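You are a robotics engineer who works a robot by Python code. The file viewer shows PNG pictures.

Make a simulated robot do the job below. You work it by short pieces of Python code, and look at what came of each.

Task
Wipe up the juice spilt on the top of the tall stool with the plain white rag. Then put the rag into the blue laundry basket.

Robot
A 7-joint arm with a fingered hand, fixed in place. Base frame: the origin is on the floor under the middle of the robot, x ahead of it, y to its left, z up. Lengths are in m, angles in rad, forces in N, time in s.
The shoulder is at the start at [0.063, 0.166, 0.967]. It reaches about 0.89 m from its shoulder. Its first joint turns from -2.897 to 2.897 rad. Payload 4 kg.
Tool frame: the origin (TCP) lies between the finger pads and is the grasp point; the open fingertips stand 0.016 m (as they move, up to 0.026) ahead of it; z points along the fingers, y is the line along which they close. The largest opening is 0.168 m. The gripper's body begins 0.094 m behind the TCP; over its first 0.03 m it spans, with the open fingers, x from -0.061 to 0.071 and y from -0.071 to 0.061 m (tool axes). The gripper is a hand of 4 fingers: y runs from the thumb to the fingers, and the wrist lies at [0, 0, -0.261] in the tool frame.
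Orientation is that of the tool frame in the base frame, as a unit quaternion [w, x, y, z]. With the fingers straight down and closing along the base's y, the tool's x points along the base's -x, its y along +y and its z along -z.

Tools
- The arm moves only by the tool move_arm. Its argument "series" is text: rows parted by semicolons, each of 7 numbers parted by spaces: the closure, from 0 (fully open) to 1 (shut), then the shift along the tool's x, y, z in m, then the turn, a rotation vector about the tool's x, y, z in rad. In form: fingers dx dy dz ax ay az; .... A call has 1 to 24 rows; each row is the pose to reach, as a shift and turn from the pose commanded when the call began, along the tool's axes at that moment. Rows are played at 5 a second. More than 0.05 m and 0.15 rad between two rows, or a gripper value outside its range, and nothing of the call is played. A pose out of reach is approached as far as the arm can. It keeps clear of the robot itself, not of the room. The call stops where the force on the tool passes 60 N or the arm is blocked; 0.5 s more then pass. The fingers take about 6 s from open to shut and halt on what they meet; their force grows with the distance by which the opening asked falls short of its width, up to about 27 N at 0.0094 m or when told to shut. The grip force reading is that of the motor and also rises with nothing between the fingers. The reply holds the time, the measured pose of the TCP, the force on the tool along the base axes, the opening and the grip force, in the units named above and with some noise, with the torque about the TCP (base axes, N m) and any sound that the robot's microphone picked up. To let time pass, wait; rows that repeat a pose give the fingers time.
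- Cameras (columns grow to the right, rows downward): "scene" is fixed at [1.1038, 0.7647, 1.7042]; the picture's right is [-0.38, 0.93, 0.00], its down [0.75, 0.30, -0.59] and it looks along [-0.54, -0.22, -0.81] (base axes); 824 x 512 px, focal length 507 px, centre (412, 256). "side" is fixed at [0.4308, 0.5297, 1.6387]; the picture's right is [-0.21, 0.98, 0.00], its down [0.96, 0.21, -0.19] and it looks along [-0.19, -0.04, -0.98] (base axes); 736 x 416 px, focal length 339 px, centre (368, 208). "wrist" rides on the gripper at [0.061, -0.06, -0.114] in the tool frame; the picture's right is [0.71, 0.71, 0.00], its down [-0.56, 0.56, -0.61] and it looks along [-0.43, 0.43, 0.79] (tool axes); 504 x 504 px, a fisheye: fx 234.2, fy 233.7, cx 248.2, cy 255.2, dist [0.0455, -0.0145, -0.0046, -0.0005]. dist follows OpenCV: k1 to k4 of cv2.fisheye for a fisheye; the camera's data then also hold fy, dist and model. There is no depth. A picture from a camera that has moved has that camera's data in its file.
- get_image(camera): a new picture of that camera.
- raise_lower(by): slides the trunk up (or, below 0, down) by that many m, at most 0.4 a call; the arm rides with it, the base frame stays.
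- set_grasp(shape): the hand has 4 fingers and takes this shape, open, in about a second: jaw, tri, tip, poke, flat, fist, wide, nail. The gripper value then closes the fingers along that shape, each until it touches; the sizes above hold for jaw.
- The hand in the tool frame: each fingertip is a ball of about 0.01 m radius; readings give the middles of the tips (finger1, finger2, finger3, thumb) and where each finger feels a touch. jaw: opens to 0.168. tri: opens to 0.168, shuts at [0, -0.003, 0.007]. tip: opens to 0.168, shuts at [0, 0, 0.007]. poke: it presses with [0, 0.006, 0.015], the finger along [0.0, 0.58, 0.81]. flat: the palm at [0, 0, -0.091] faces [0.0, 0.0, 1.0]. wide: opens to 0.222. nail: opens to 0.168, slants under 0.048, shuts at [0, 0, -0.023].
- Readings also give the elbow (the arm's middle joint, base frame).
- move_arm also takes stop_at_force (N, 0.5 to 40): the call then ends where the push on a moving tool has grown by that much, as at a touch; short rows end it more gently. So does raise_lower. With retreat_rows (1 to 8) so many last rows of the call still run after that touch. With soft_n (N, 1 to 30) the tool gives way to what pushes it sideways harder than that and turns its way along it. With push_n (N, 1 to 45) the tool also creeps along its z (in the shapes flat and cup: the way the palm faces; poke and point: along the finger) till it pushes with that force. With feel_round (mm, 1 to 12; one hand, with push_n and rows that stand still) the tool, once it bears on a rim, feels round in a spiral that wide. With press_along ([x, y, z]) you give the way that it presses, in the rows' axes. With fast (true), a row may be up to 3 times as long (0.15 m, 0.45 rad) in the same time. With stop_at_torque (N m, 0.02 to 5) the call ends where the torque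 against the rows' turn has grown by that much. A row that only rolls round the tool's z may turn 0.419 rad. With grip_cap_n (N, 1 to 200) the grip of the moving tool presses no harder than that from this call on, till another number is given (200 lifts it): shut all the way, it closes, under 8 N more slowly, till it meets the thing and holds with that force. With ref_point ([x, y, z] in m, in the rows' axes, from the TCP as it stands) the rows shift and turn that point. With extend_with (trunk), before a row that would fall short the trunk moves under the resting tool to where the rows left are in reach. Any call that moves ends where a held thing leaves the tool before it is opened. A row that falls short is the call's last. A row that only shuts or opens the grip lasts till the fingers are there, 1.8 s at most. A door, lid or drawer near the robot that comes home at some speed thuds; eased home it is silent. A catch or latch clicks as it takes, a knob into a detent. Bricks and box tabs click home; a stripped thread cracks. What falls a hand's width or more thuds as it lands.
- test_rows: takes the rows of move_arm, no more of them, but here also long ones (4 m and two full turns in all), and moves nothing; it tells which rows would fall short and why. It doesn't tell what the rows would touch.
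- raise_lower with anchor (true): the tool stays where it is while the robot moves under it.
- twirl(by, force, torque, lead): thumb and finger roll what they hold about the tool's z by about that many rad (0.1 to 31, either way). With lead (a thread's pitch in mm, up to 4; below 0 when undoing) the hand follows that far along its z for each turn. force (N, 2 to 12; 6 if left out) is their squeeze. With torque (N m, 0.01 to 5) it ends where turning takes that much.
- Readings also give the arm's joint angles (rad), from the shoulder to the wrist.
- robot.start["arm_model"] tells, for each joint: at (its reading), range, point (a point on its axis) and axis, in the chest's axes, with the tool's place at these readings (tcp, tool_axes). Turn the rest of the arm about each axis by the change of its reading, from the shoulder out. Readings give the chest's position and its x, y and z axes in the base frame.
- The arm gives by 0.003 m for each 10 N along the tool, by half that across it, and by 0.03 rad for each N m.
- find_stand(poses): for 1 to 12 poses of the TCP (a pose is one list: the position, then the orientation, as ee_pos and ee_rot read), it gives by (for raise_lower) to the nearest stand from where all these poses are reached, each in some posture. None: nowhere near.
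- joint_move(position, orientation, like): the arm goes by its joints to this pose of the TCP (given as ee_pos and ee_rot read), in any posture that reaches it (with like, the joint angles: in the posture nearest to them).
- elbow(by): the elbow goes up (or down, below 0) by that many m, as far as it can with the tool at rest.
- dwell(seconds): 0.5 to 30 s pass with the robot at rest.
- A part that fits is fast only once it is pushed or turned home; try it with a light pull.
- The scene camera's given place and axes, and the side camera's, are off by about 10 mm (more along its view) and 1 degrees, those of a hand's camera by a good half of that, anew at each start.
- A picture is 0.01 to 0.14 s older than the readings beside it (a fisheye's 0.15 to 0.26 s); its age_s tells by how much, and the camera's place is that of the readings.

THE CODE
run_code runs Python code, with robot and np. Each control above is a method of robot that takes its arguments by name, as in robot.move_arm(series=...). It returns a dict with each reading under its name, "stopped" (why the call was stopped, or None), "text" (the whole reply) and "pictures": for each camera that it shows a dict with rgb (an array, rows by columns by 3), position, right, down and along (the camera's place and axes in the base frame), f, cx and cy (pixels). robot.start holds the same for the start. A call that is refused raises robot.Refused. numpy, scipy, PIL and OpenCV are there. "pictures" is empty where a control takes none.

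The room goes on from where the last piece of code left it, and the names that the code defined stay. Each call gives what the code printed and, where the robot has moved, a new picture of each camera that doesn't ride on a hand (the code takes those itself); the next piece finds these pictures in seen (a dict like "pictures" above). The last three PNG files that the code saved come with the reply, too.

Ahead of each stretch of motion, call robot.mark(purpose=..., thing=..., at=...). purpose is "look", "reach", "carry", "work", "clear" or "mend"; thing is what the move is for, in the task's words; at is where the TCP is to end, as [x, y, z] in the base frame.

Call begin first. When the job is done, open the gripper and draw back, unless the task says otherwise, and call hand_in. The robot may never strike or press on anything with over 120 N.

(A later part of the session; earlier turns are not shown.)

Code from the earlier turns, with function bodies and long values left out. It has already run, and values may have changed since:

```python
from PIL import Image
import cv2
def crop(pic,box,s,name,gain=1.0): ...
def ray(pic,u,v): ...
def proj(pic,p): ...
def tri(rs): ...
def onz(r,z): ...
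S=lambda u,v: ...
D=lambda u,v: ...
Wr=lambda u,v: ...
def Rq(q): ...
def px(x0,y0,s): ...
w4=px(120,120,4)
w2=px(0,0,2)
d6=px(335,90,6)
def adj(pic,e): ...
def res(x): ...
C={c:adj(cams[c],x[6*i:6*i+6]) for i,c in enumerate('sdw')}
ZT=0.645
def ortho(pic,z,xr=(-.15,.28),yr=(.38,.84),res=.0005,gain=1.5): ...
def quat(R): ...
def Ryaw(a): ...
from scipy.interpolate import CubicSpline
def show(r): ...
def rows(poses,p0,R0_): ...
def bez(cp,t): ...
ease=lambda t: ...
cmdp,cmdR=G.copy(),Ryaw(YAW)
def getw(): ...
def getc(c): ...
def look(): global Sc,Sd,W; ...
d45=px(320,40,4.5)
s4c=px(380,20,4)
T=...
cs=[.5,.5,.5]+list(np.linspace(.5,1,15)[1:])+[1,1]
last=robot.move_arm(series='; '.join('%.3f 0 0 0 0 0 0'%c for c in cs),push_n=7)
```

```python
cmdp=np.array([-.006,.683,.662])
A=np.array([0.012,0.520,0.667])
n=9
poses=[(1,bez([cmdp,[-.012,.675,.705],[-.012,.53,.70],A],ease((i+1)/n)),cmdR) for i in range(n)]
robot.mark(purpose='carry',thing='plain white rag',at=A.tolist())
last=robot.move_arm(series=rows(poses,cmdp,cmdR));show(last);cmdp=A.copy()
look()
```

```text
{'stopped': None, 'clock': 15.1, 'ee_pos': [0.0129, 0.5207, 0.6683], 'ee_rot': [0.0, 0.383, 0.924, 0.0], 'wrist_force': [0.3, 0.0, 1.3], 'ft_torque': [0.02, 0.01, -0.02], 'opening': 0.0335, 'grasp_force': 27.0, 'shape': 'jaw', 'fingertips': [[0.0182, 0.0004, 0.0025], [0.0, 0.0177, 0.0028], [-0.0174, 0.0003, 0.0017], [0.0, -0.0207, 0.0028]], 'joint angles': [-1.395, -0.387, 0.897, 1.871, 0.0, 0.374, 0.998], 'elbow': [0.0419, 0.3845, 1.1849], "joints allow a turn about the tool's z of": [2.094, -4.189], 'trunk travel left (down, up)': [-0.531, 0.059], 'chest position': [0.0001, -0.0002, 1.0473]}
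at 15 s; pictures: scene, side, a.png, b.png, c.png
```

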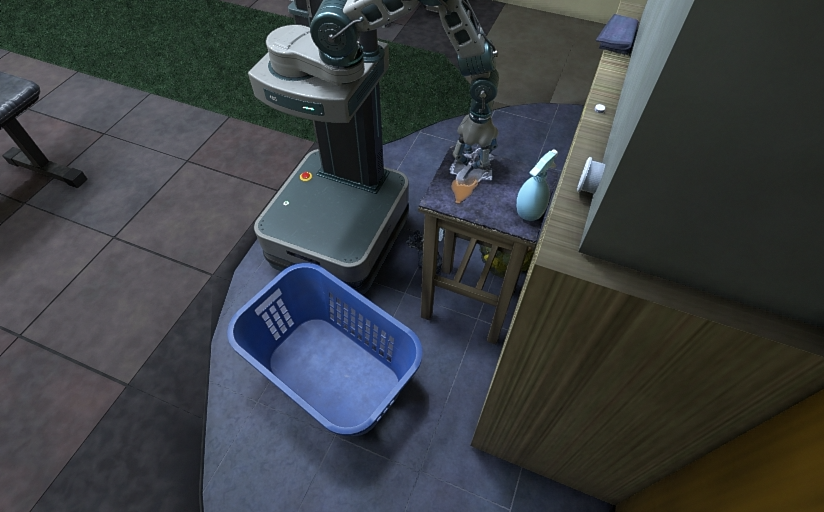

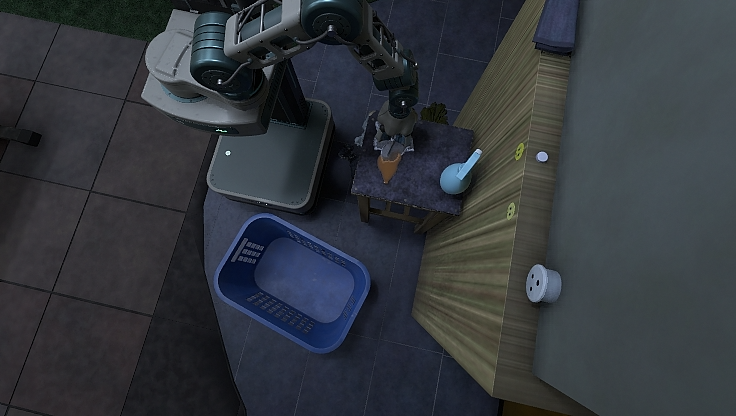

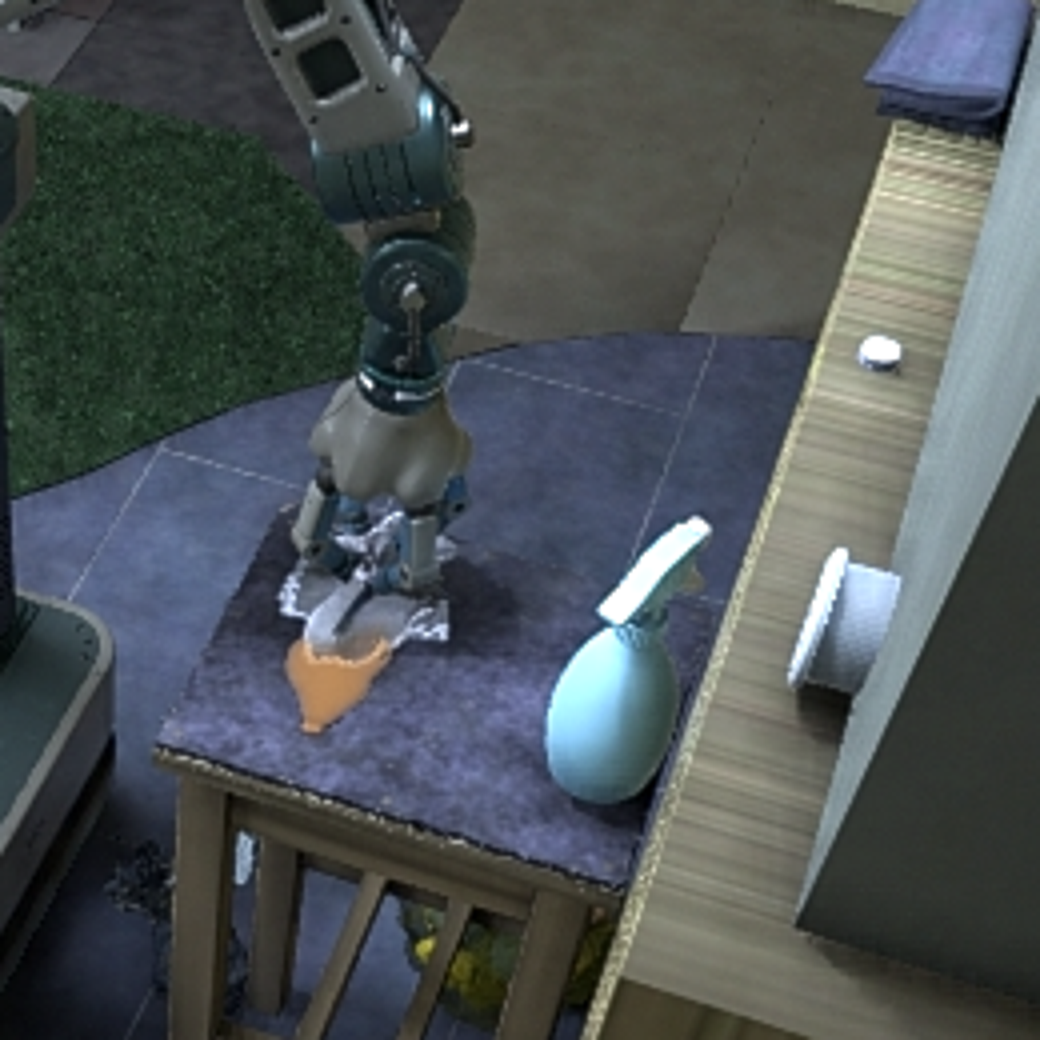

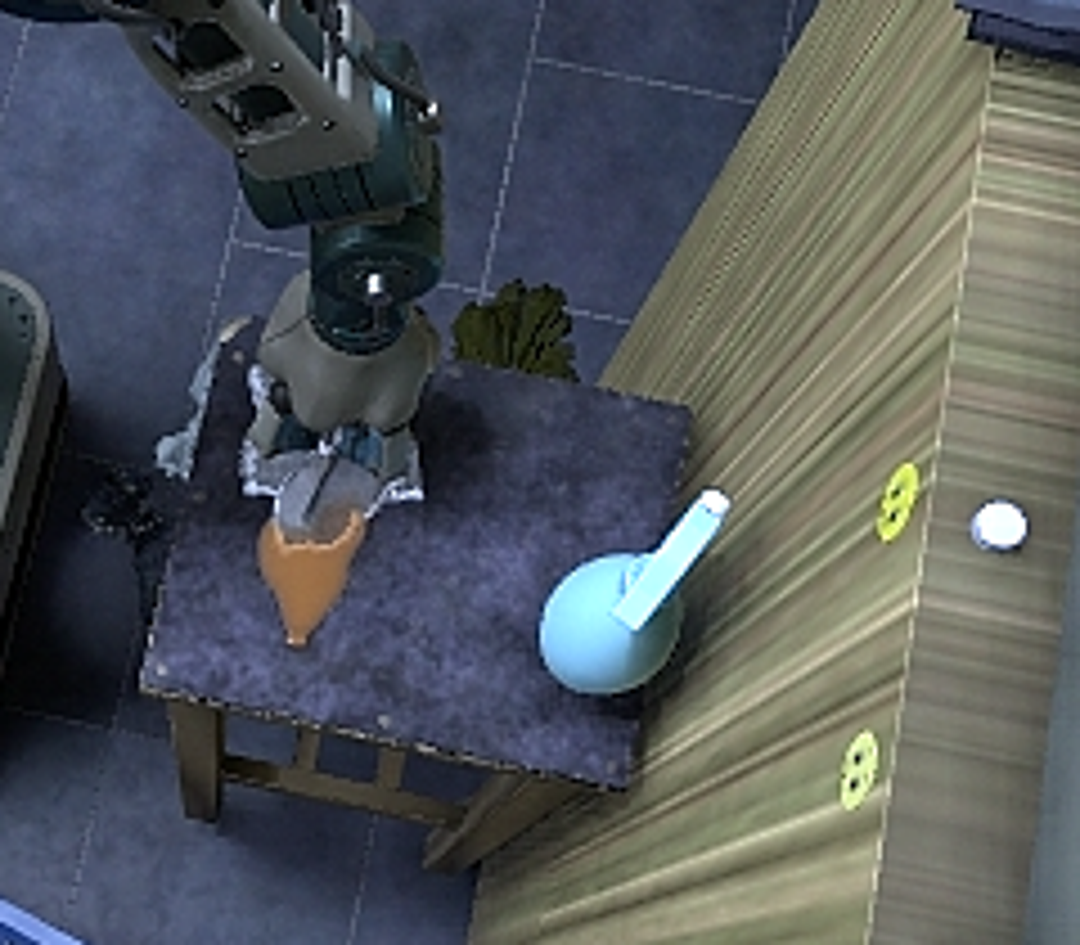

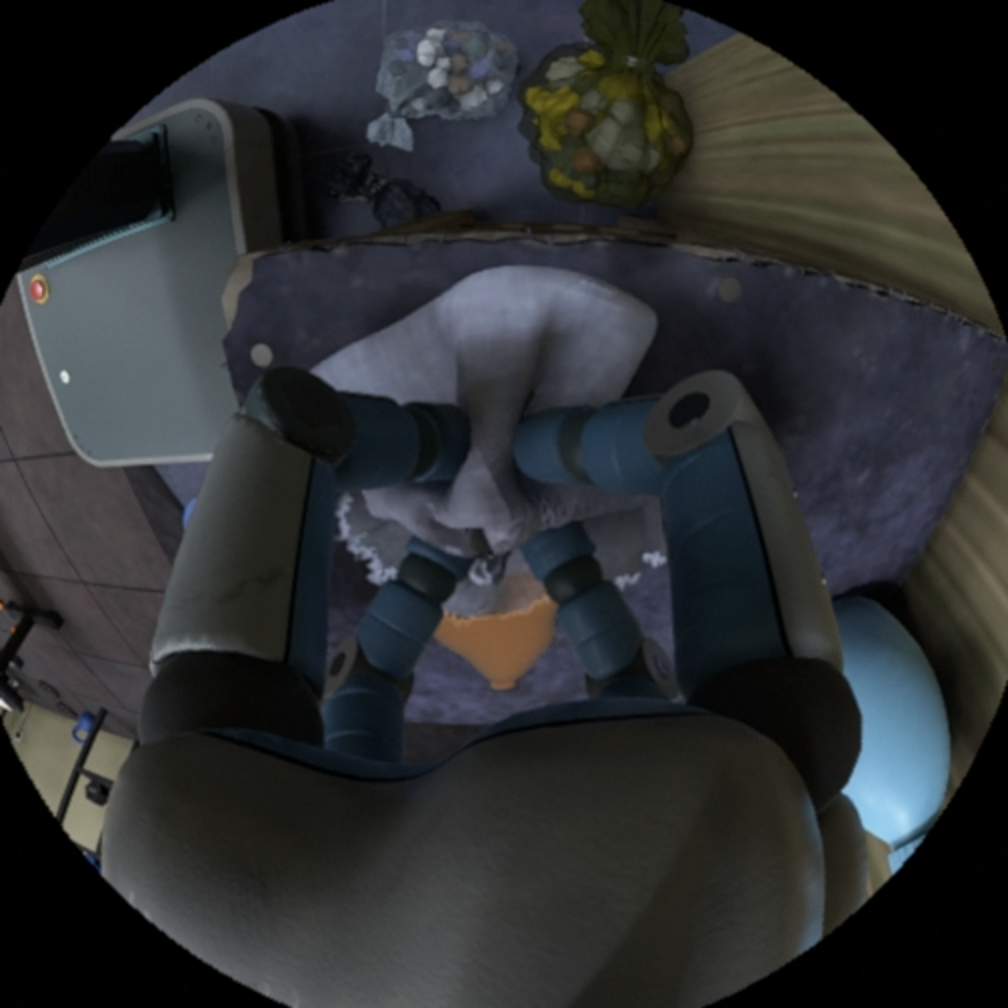

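```python
def wipe(pts,push=6):
    global last,cmdp
    poses=[(1,[p[0],p[1],cmdp[2]],cmdR) for p in pts]
    last=robot.move_arm(series=rows(poses,cmdp,cmdR),push_n=push);show(last)
    cmdp=np.array([pts[-1][0],pts[-1][1],last['ee_pos'][2]-0.0003*push]) if not last['stopped'] else np.array(last['ee_pos'])
robot.mark(purpose='work',thing='juice on the top of the tall stool',at=[0.165,0.522,0.663])
wipe([(.012+.088*t**1.25,.519) for t in np.linspace(0,1,14)[1:]])
look()
```

```text
{'stopped': None, 'clock': 18.2, 'ee_pos': [0.0997, 0.5213, 0.6641], 'ee_rot': [-0.001, 0.383, 0.924, -0.001], 'wrist_force': [-2.2, 0.5, 6.3], 'ft_torque': [0.03, 0.04, 0.01], 'opening': 0.0335, 'grasp_force': 27.4, 'shape': 'jaw', 'fingertips': [[0.0189, -0.0002, 0.0033], [0.0003, 0.0173, 0.0014], [-0.0174, 0.0003, 0.0017], [0.0, -0.0207, 0.0028]], 'joint angles': [-1.25, -0.353, 0.902, 1.878, -0.003, 0.363, 0.82], 'elbow': [0.1051, 0.3857, 1.1827], "joints allow a turn about the tool's z of": [2.443, -4.014], 'trunk travel left (down, up)': [-0.531, 0.059], 'chest position': [-0.0001, -0.0005, 1.0473]}
at 18 s; pictures: scene, side, a.png, b.png, c.png
```

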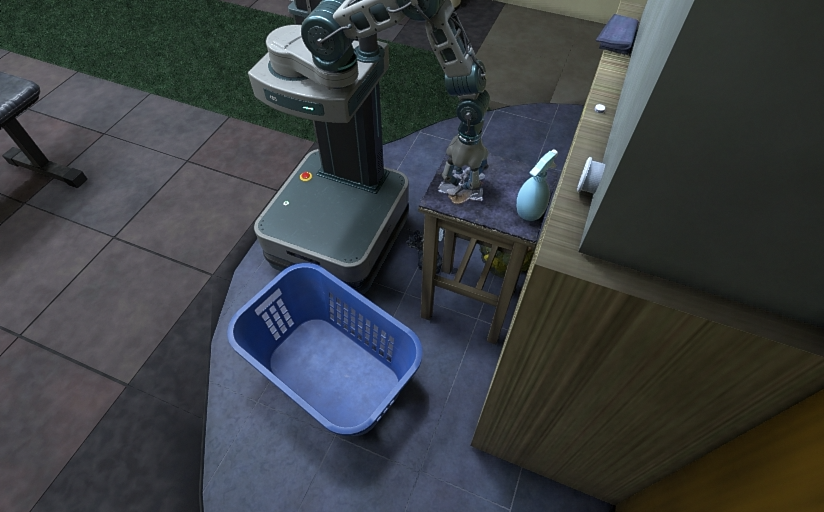

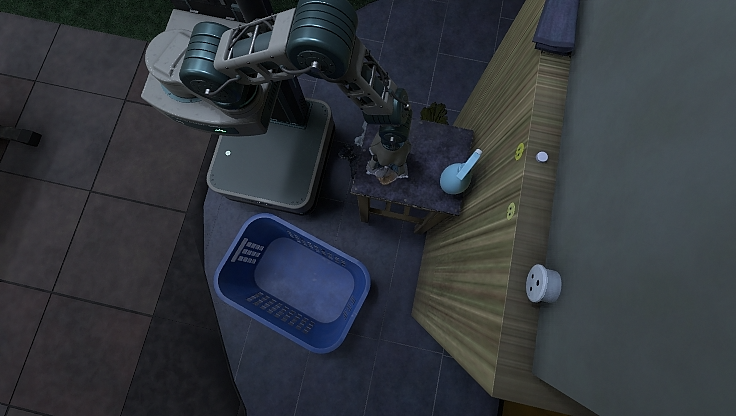

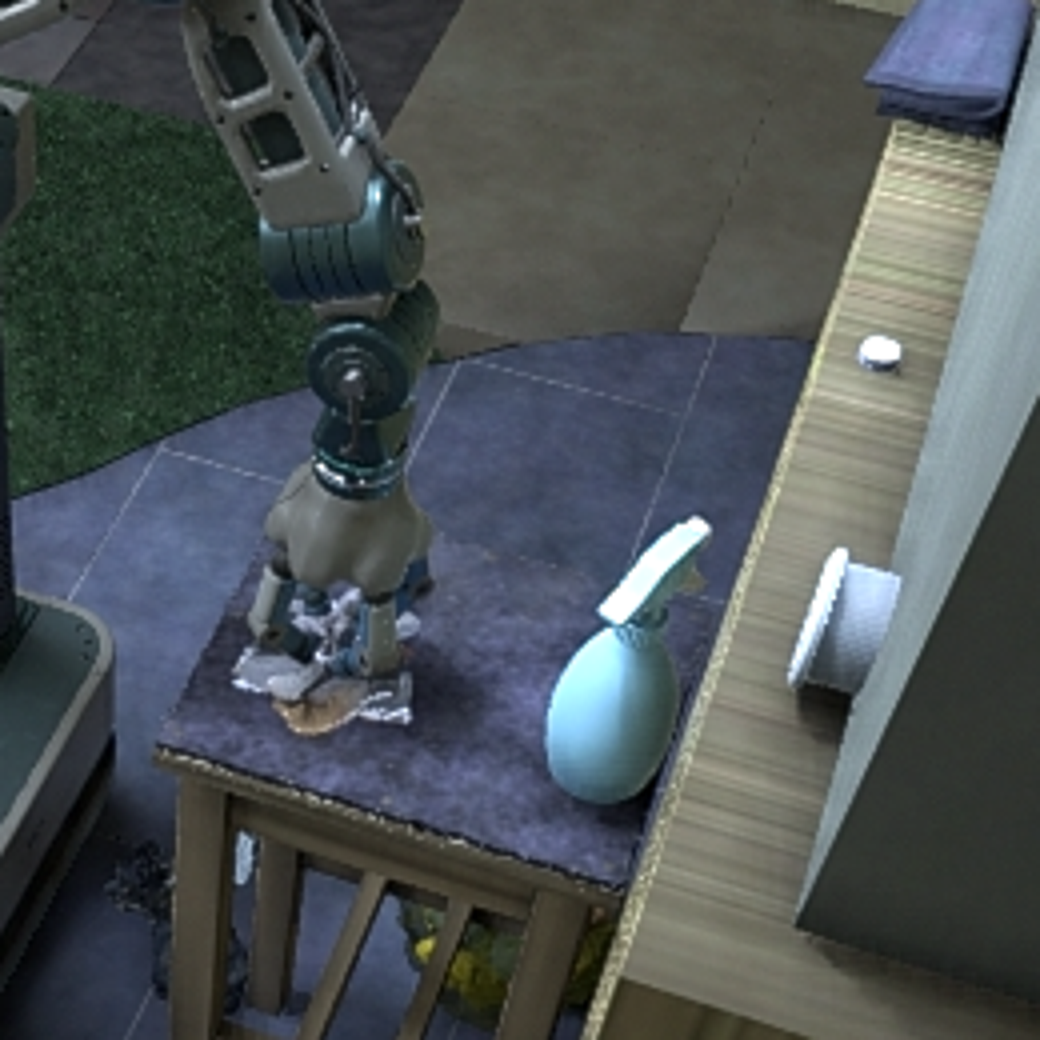

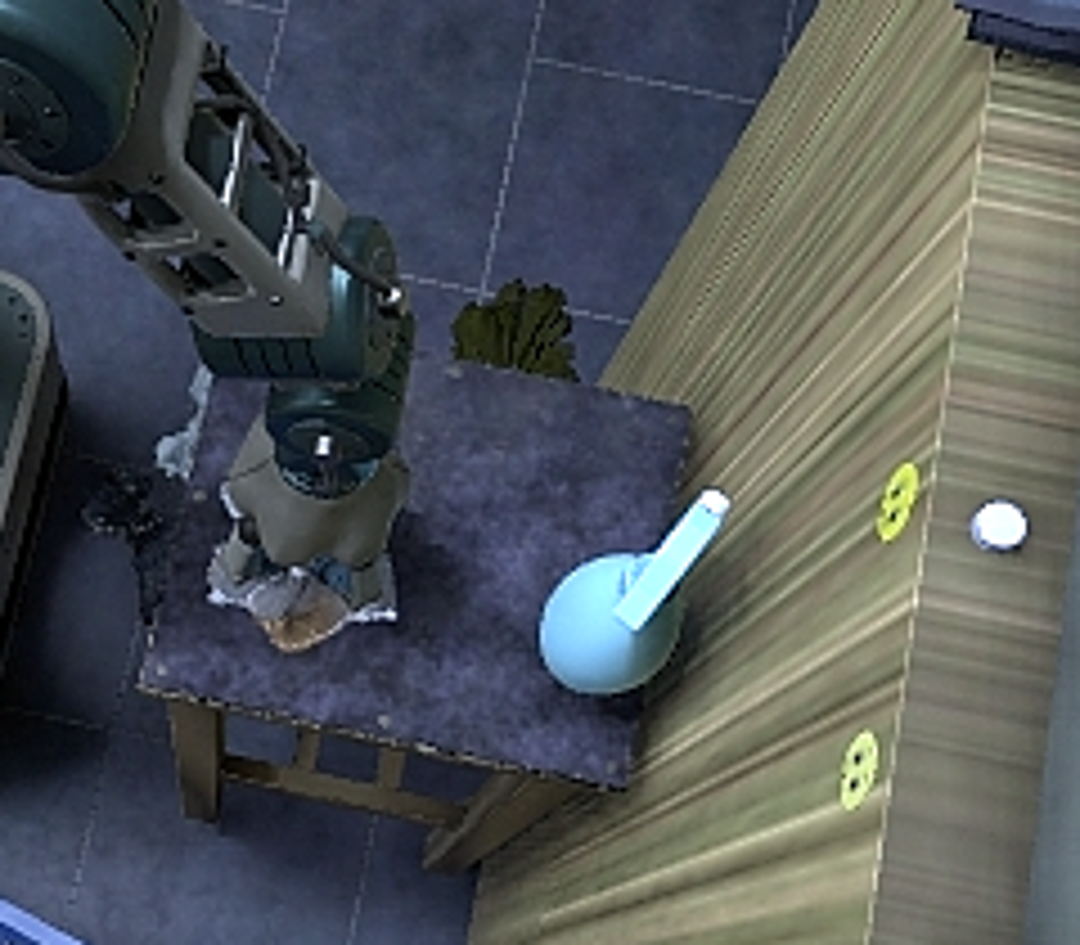

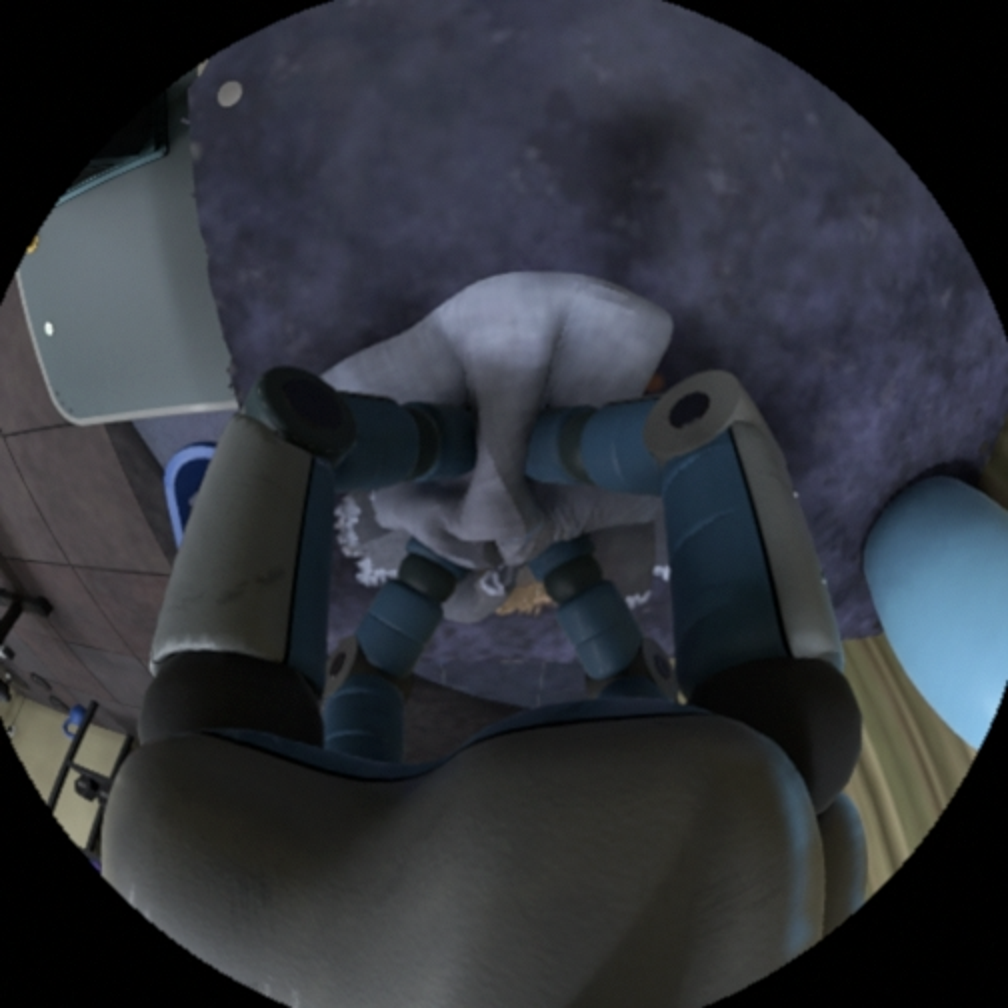

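```python
print(onz(ray(W,*w2(655,384)),.644))
def spline(wp,n):
    wp=np.array(wp,float);s=np.r_[0,np.cumsum(np.linalg.norm(np.diff(wp,axis=0),axis=1))]
    return CubicSpline(s,wp,bc_type='natural')(np.linspace(0,s[-1],n+1)[1:])
pts=spline([cmdp[:2],(.135,.518),(.160,.522),(.165,.535),(.148,.547),(.11,.552),(.07,.556),(.025,.556)],24)
wipe(pts)
look()
```

```text
[0.071  0.5701 0.644 ]
{'stopped': None, 'clock': 23.4, 'ee_pos': [0.0279, 0.5567, 0.6651], 'ee_rot': [0.002, 0.385, 0.923, 0.001], 'wrist_force': [2.0, 0.4, 6.3], 'ft_torque': [-0.03, -0.02, 0.02], 'opening': 0.0335, 'grasp_force': 26.9, 'shape': 'jaw', 'fingertips': [[0.0189, -0.0002, 0.0033], [0.0003, 0.0173, 0.0014], [-0.0174, 0.0003, 0.0017], [0.0, -0.0207, 0.0028]], 'joint angles': [-1.368, -0.372, 0.976, 1.691, 0.003, 0.476, 0.958], 'elbow': [0.0568, 0.3973, 1.163], "joints allow a turn about the tool's z of": [2.094, -4.014], 'trunk travel left (down, up)': [-0.531, 0.059], 'chest position': [0.0001, -0.0005, 1.0473]}
at 23 s; pictures: scene, side, a.png, b.png, c.png
```

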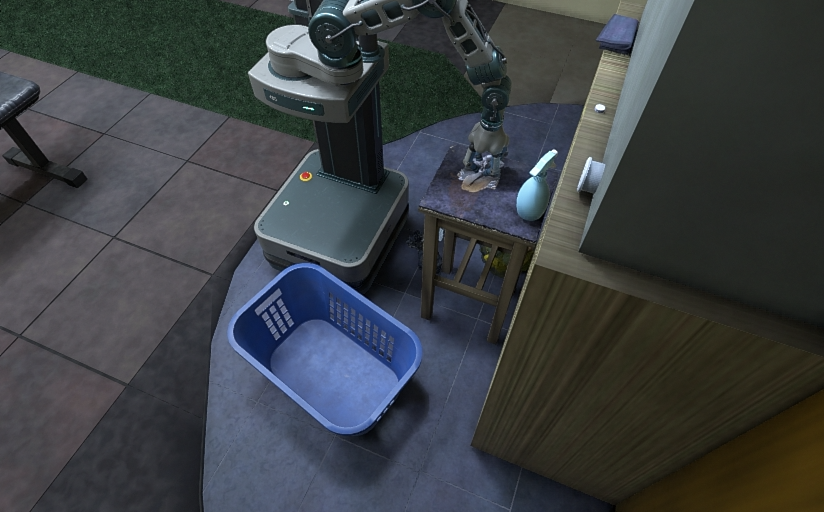

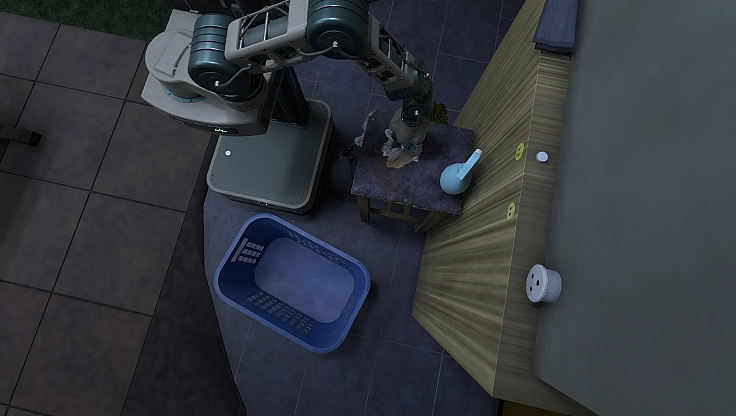

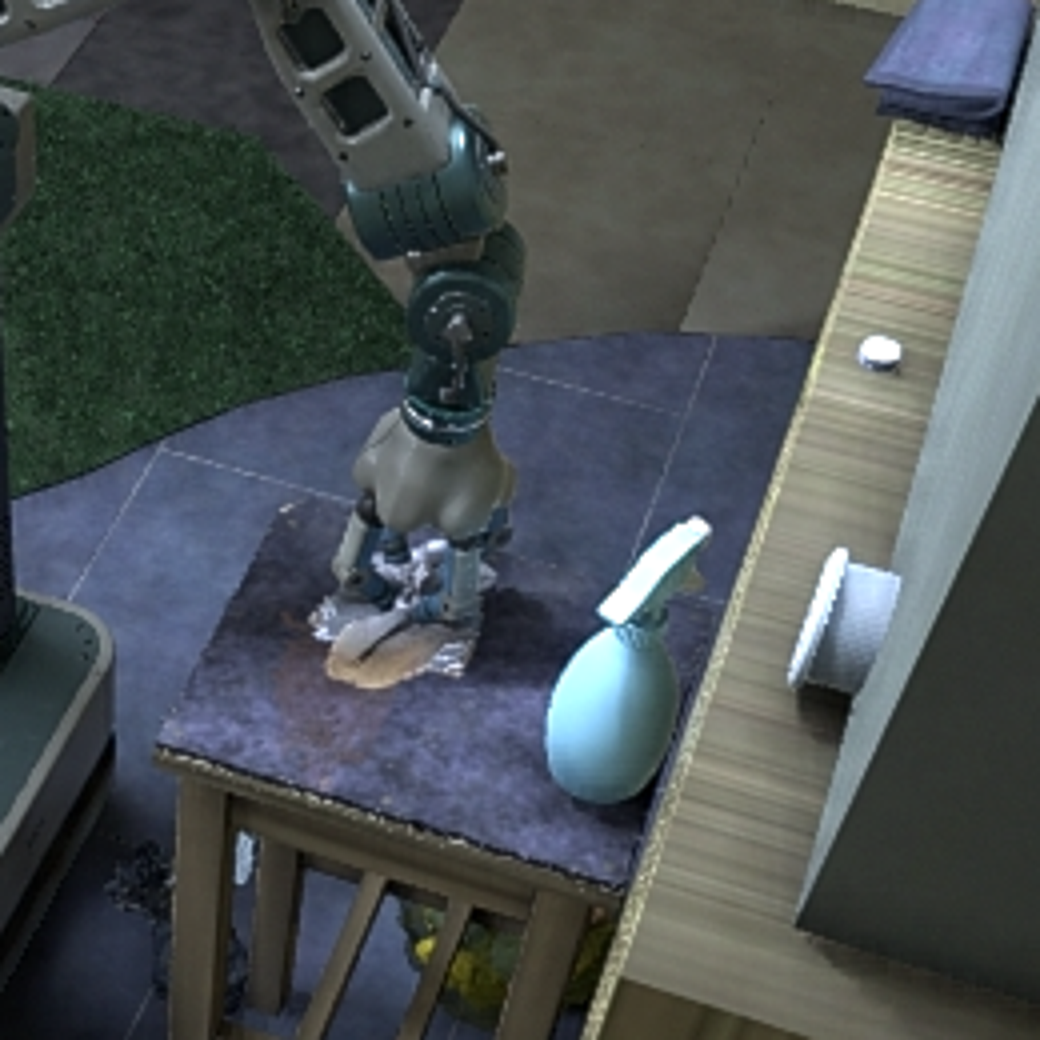

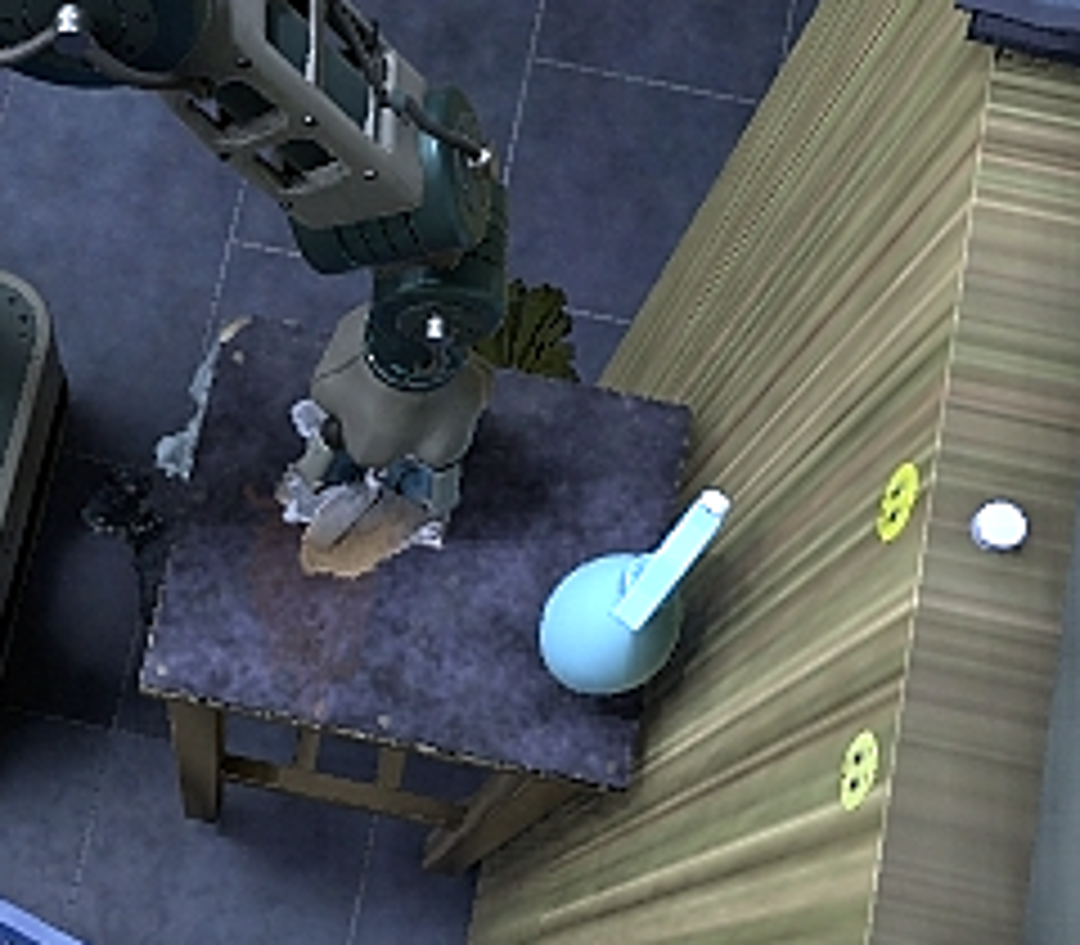

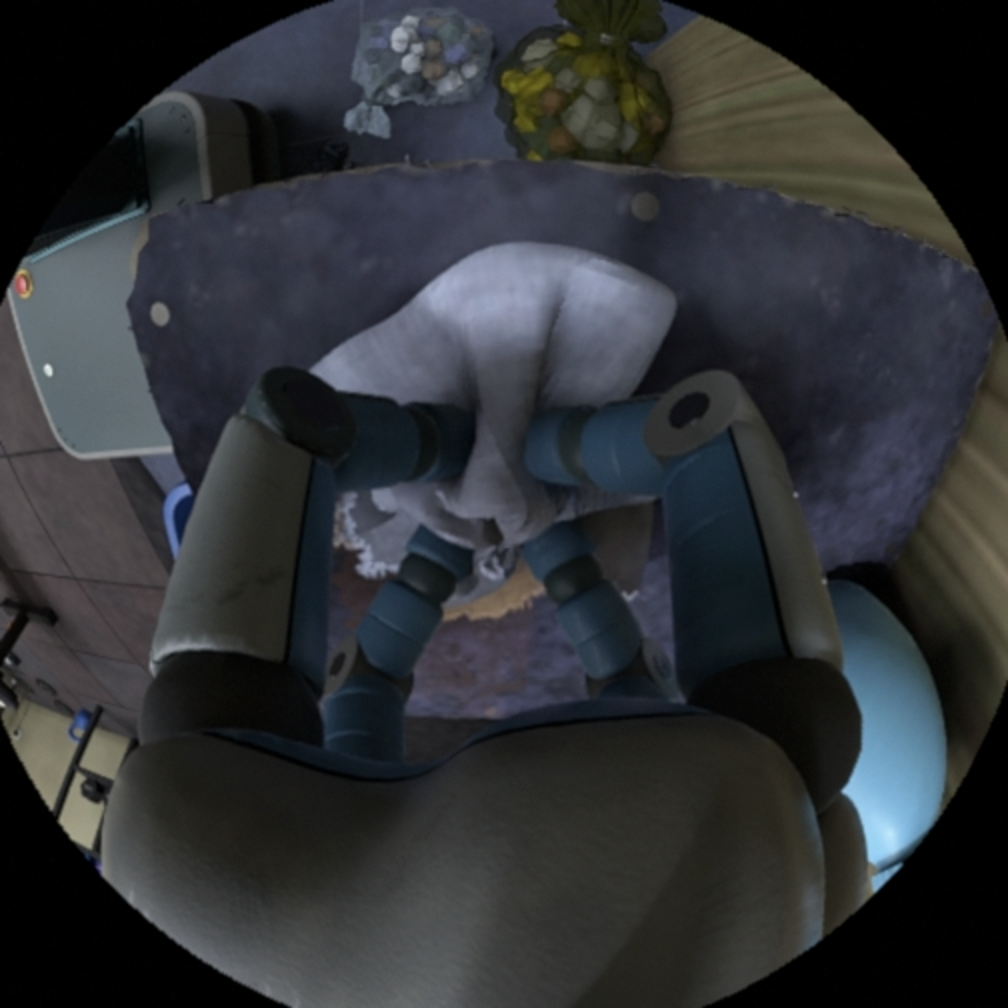

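```python
def avg(c,n=4):
    ps=[getc(c) for _ in range(n)];q=dict(ps[0]);q['rgb']=np.mean([p['rgb'] for p in ps],0).astype(np.float32);return q
def film(pic,xr=(-.09,.25),yr=(.40,.70)):
    p=dict(pic);a=cv2.GaussianBlur(pic['rgb'].astype(np.float32),(0,0),.7)
    r=np.log((a[...,0]+4)/(a[...,2]+4))
    g=np.clip((r+.45)/.55*255,0,255).astype(np.uint8)
    p['rgb']=cv2.applyColorMap(g,cv2.COLORMAP_TURBO)[...,::-1]
    return np.hstack([ortho(pic,.644,xr,yr,gain=1.7),ortho(p,.644,xr,yr,gain=1.)])
def fmap():
    Image.fromarray(film(avg('scene'))).save('a.png');Image.fromarray(film(avg('side'))).save('b.png')
fmap();Image.fromarray(film(C['d'])).save('c.png')
```

```text
at 23 s; pictures: a.png, b.png, c.png
```

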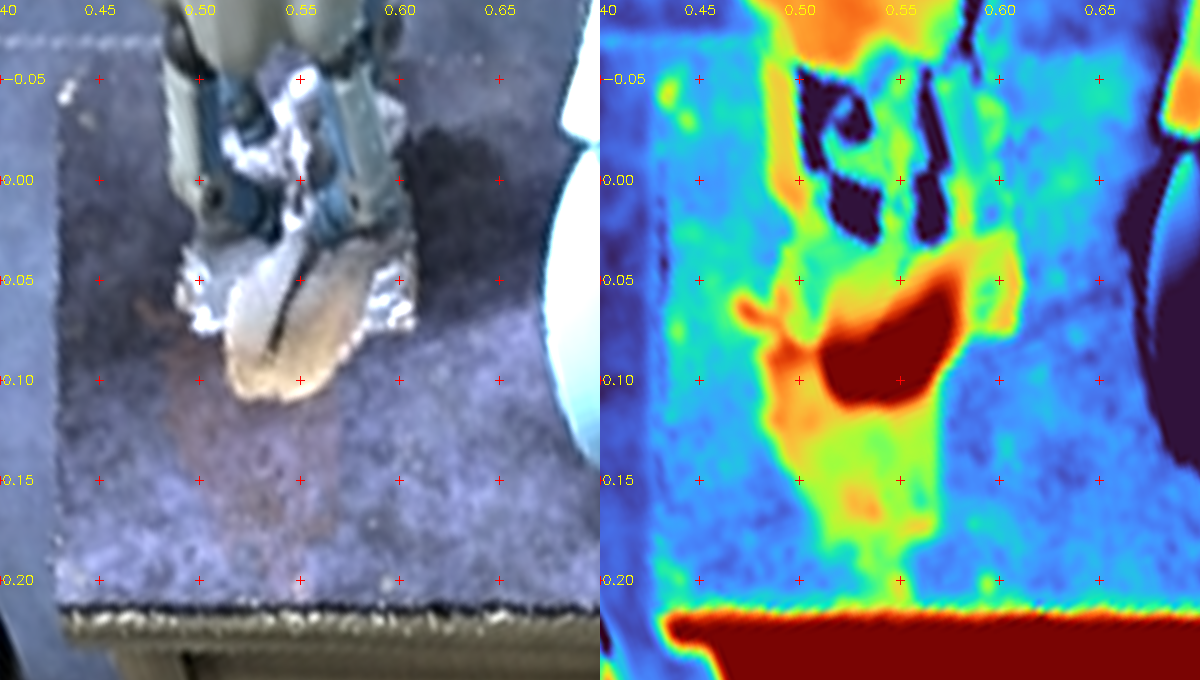

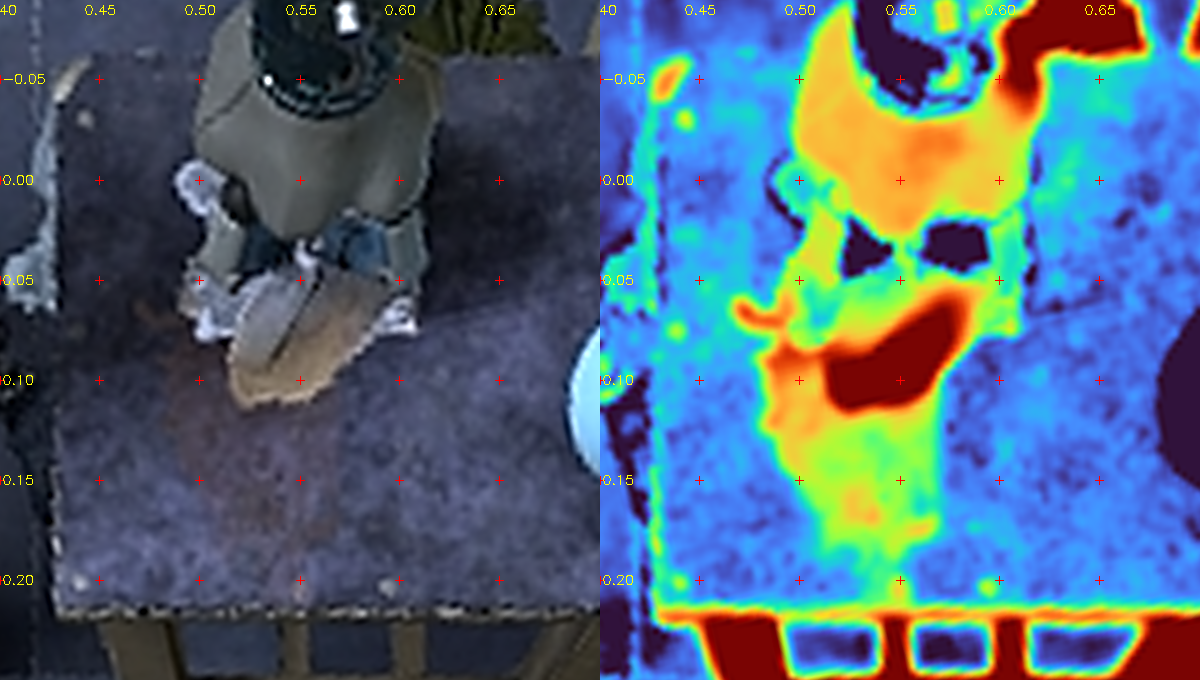

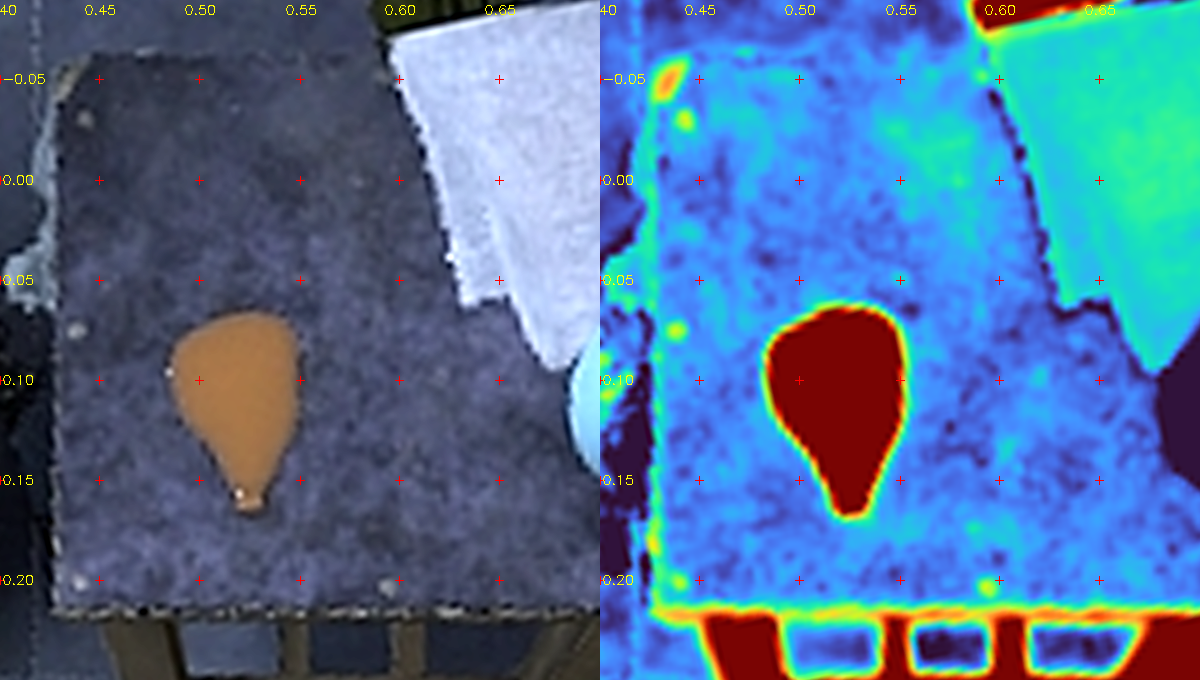

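```python
robot.mark(purpose='work',thing='juice on the top of the tall stool',at=[0.0,0.525,0.664])
pts=spline([cmdp[:2],(.022,.525),(.035,.493),(.07,.483),(.12,.488),(.165,.505),(.19,.528),(.188,.548),(.165,.545),(.12,.528),(.06,.524),(0.0,.525)],42)
wipe(pts[:24],7);wipe(pts[24:],7)
look();fmap()
```

```text
{'stopped': None, 'clock': 28.6, 'ee_pos': [0.1906, 0.5492, 0.6657], 'ee_rot': [0.001, 0.385, 0.923, -0.002], 'wrist_force': [0.2, -2.4, 6.4], 'ft_torque': [0.02, 0.02, 0.01], 'opening': 0.0334, 'grasp_force': 26.9, 'shape': 'jaw', 'fingertips': [[0.0189, -0.0002, 0.0033], [0.0003, 0.0173, 0.0014], [-0.0174, 0.0003, 0.0017], [0.0, -0.0207, 0.0028]], 'joint angles': [-1.114, -0.319, 0.984, 1.67, 0.0, 0.492, 0.649], 'elbow': [0.1661, 0.3865, 1.1657], "joints allow a turn about the tool's z of": [2.443, -3.84], 'trunk travel left (down, up)': [-0.531, 0.059], 'chest position': [-0.0002, -0.0005, 1.0473]}
{'stopped': None, 'clock': 32.6, 'ee_pos': [0.0021, 0.526, 0.6649], 'ee_rot': [0.001, 0.385, 0.923, 0.0], 'wrist_force': [2.6, -0.5, 5.8], 'ft_torque': [0.03, -0.02, 0.02], 'opening': 0.0334, 'grasp_force': 27.2, 'shape': 'jaw', 'fingertips': [[0.0189, -0.0002, 0.0033], [0.0003, 0.0173, 0.0014], [-0.0174, 0.0003, 0.0017], [0.0, -0.0207, 0.0028]], 'joint angles': [-1.367, -0.452, 0.925, 1.82, 0.002, 0.398, 1.038], 'elbow': [0.0364, 0.3884, 1.1752], "joints allow a turn about the tool's z of": [2.094, -4.189], 'trunk travel left (down, up)': [-0.531, 0.059], 'chest position': [-0.0001, -0.0004, 1.0473]}
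at 33 s; pictures: scene, side, c.png, a.png, b.png
```

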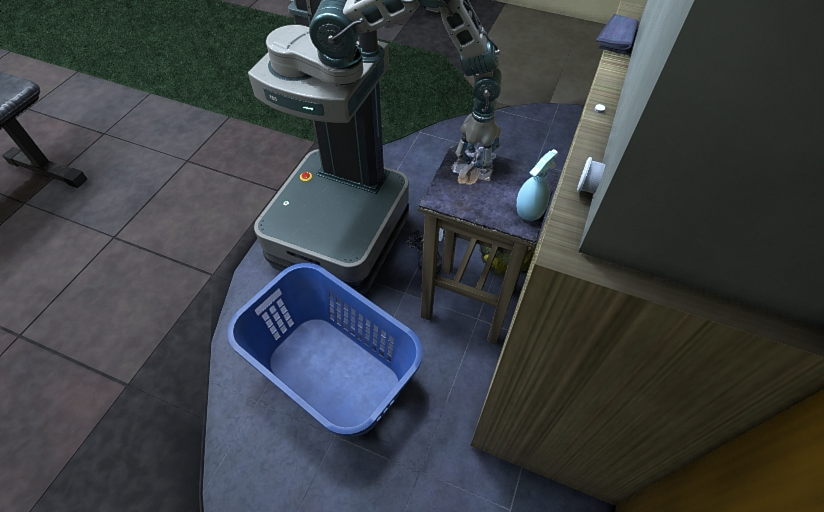

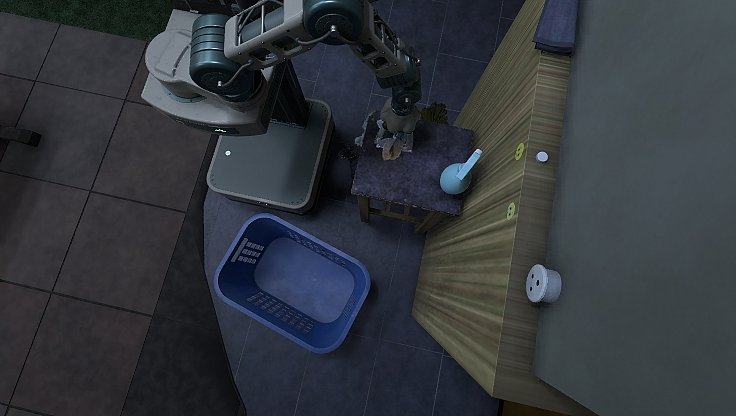

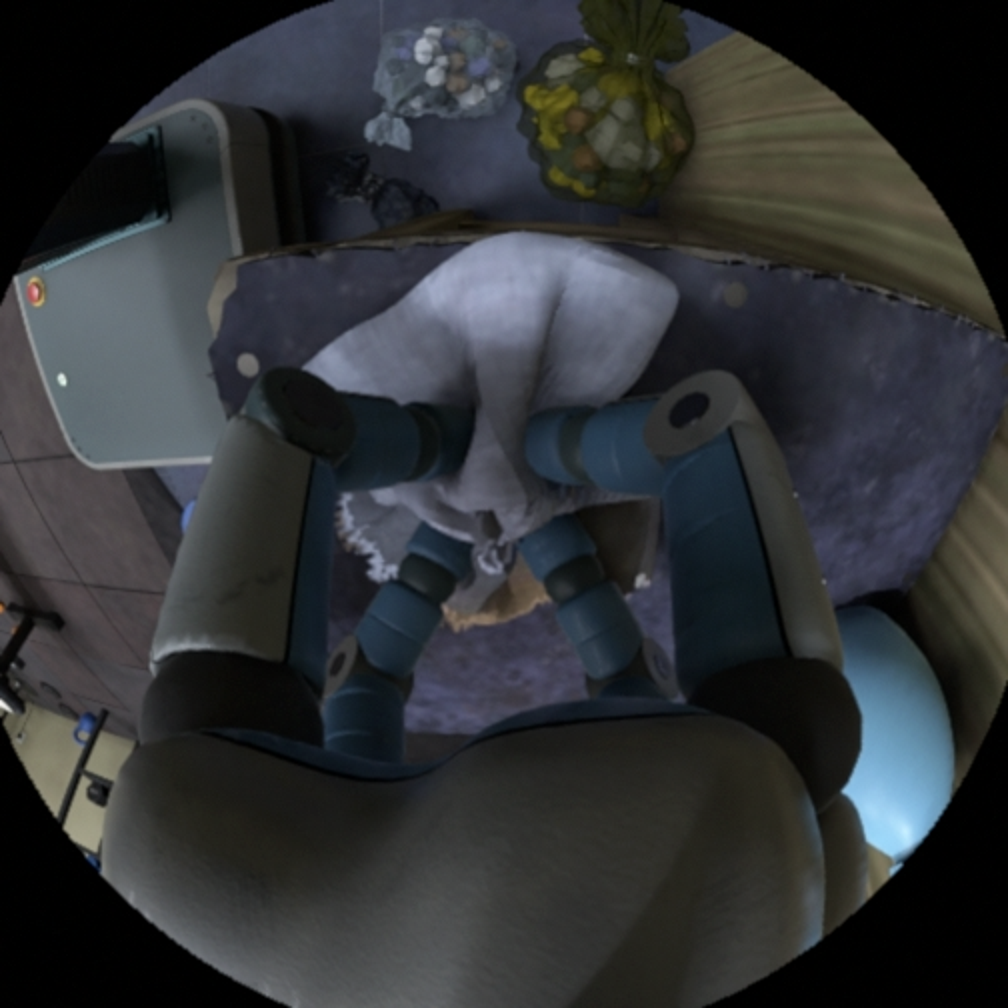

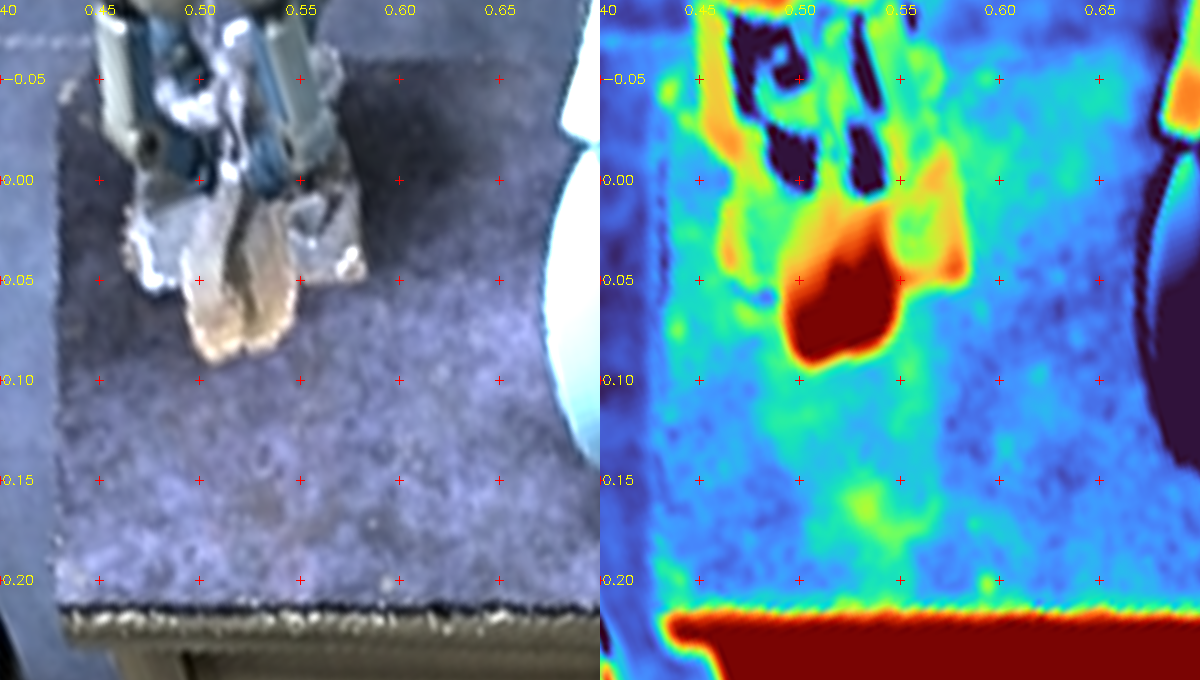

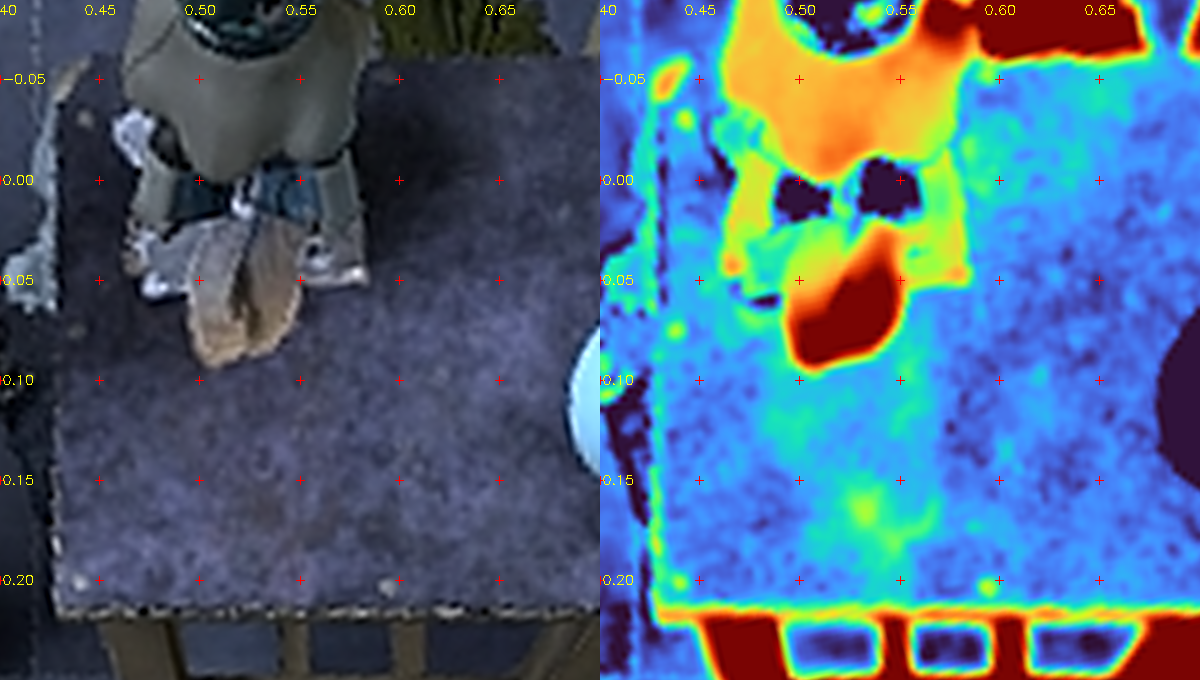

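```python
robot.mark(purpose='work',thing='juice on the top of the tall stool',at=[-0.01,0.49,0.664])
pts=spline([cmdp[:2],(.04,.547),(.09,.553),(.15,.553),(.19,.550),(.196,.535),(.175,.522),(.125,.505),(.07,.49),(-.01,.49)],46)
wipe(pts[:23],8);wipe(pts[23:],8)
look();fmap()
```

```text
{'stopped': None, 'clock': 37.7, 'ee_pos': [0.1962, 0.5366, 0.6645], 'ee_rot': [-0.002, 0.383, 0.924, 0.001], 'wrist_force': [0.2, 3.1, 9.4], 'ft_torque': [0.04, 0.08, 0.0], 'opening': 0.0334, 'grasp_force': 26.7, 'shape': 'jaw', 'fingertips': [[0.0189, -0.0002, 0.0033], [0.0003, 0.0173, 0.0014], [-0.0166, -0.0007, 0.0019], [0.0, -0.0207, 0.0028]], 'joint angles': [-1.082, -0.339, 0.962, 1.728, -0.002, 0.449, 0.639], 'elbow': [0.1732, 0.3806, 1.1704], "joints allow a turn about the tool's z of": [2.618, -3.665], 'trunk travel left (down, up)': [-0.531, 0.059], 'chest position': [-0.0002, -0.0004, 1.0473]}
{'stopped': None, 'clock': 42.8, 'ee_pos': [-0.0086, 0.4911, 0.6653], 'ee_rot': [0.001, 0.385, 0.923, 0.0], 'wrist_force': [3.2, -0.2, 9.1], 'ft_torque': [0.0, 0.03, 0.0], 'opening': 0.0334, 'grasp_force': 27.2, 'shape': 'jaw', 'fingertips': [[0.0189, -0.0002, 0.0033], [0.0003, 0.0173, 0.0014], [-0.0179, -0.0006, 0.002], [0.0, -0.0207, 0.0028]], 'joint angles': [-1.372, -0.497, 0.873, 1.965, 0.002, 0.305, 1.089], 'elbow': [0.026, 0.3788, 1.1891], "joints allow a turn about the tool's z of": [2.094, -4.189], 'trunk travel left (down, up)': [-0.531, 0.059], 'chest position': [0.0007, 0.0001, 1.047]}
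at 43 s; pictures: scene, side, c.png, a.png, b.png
```

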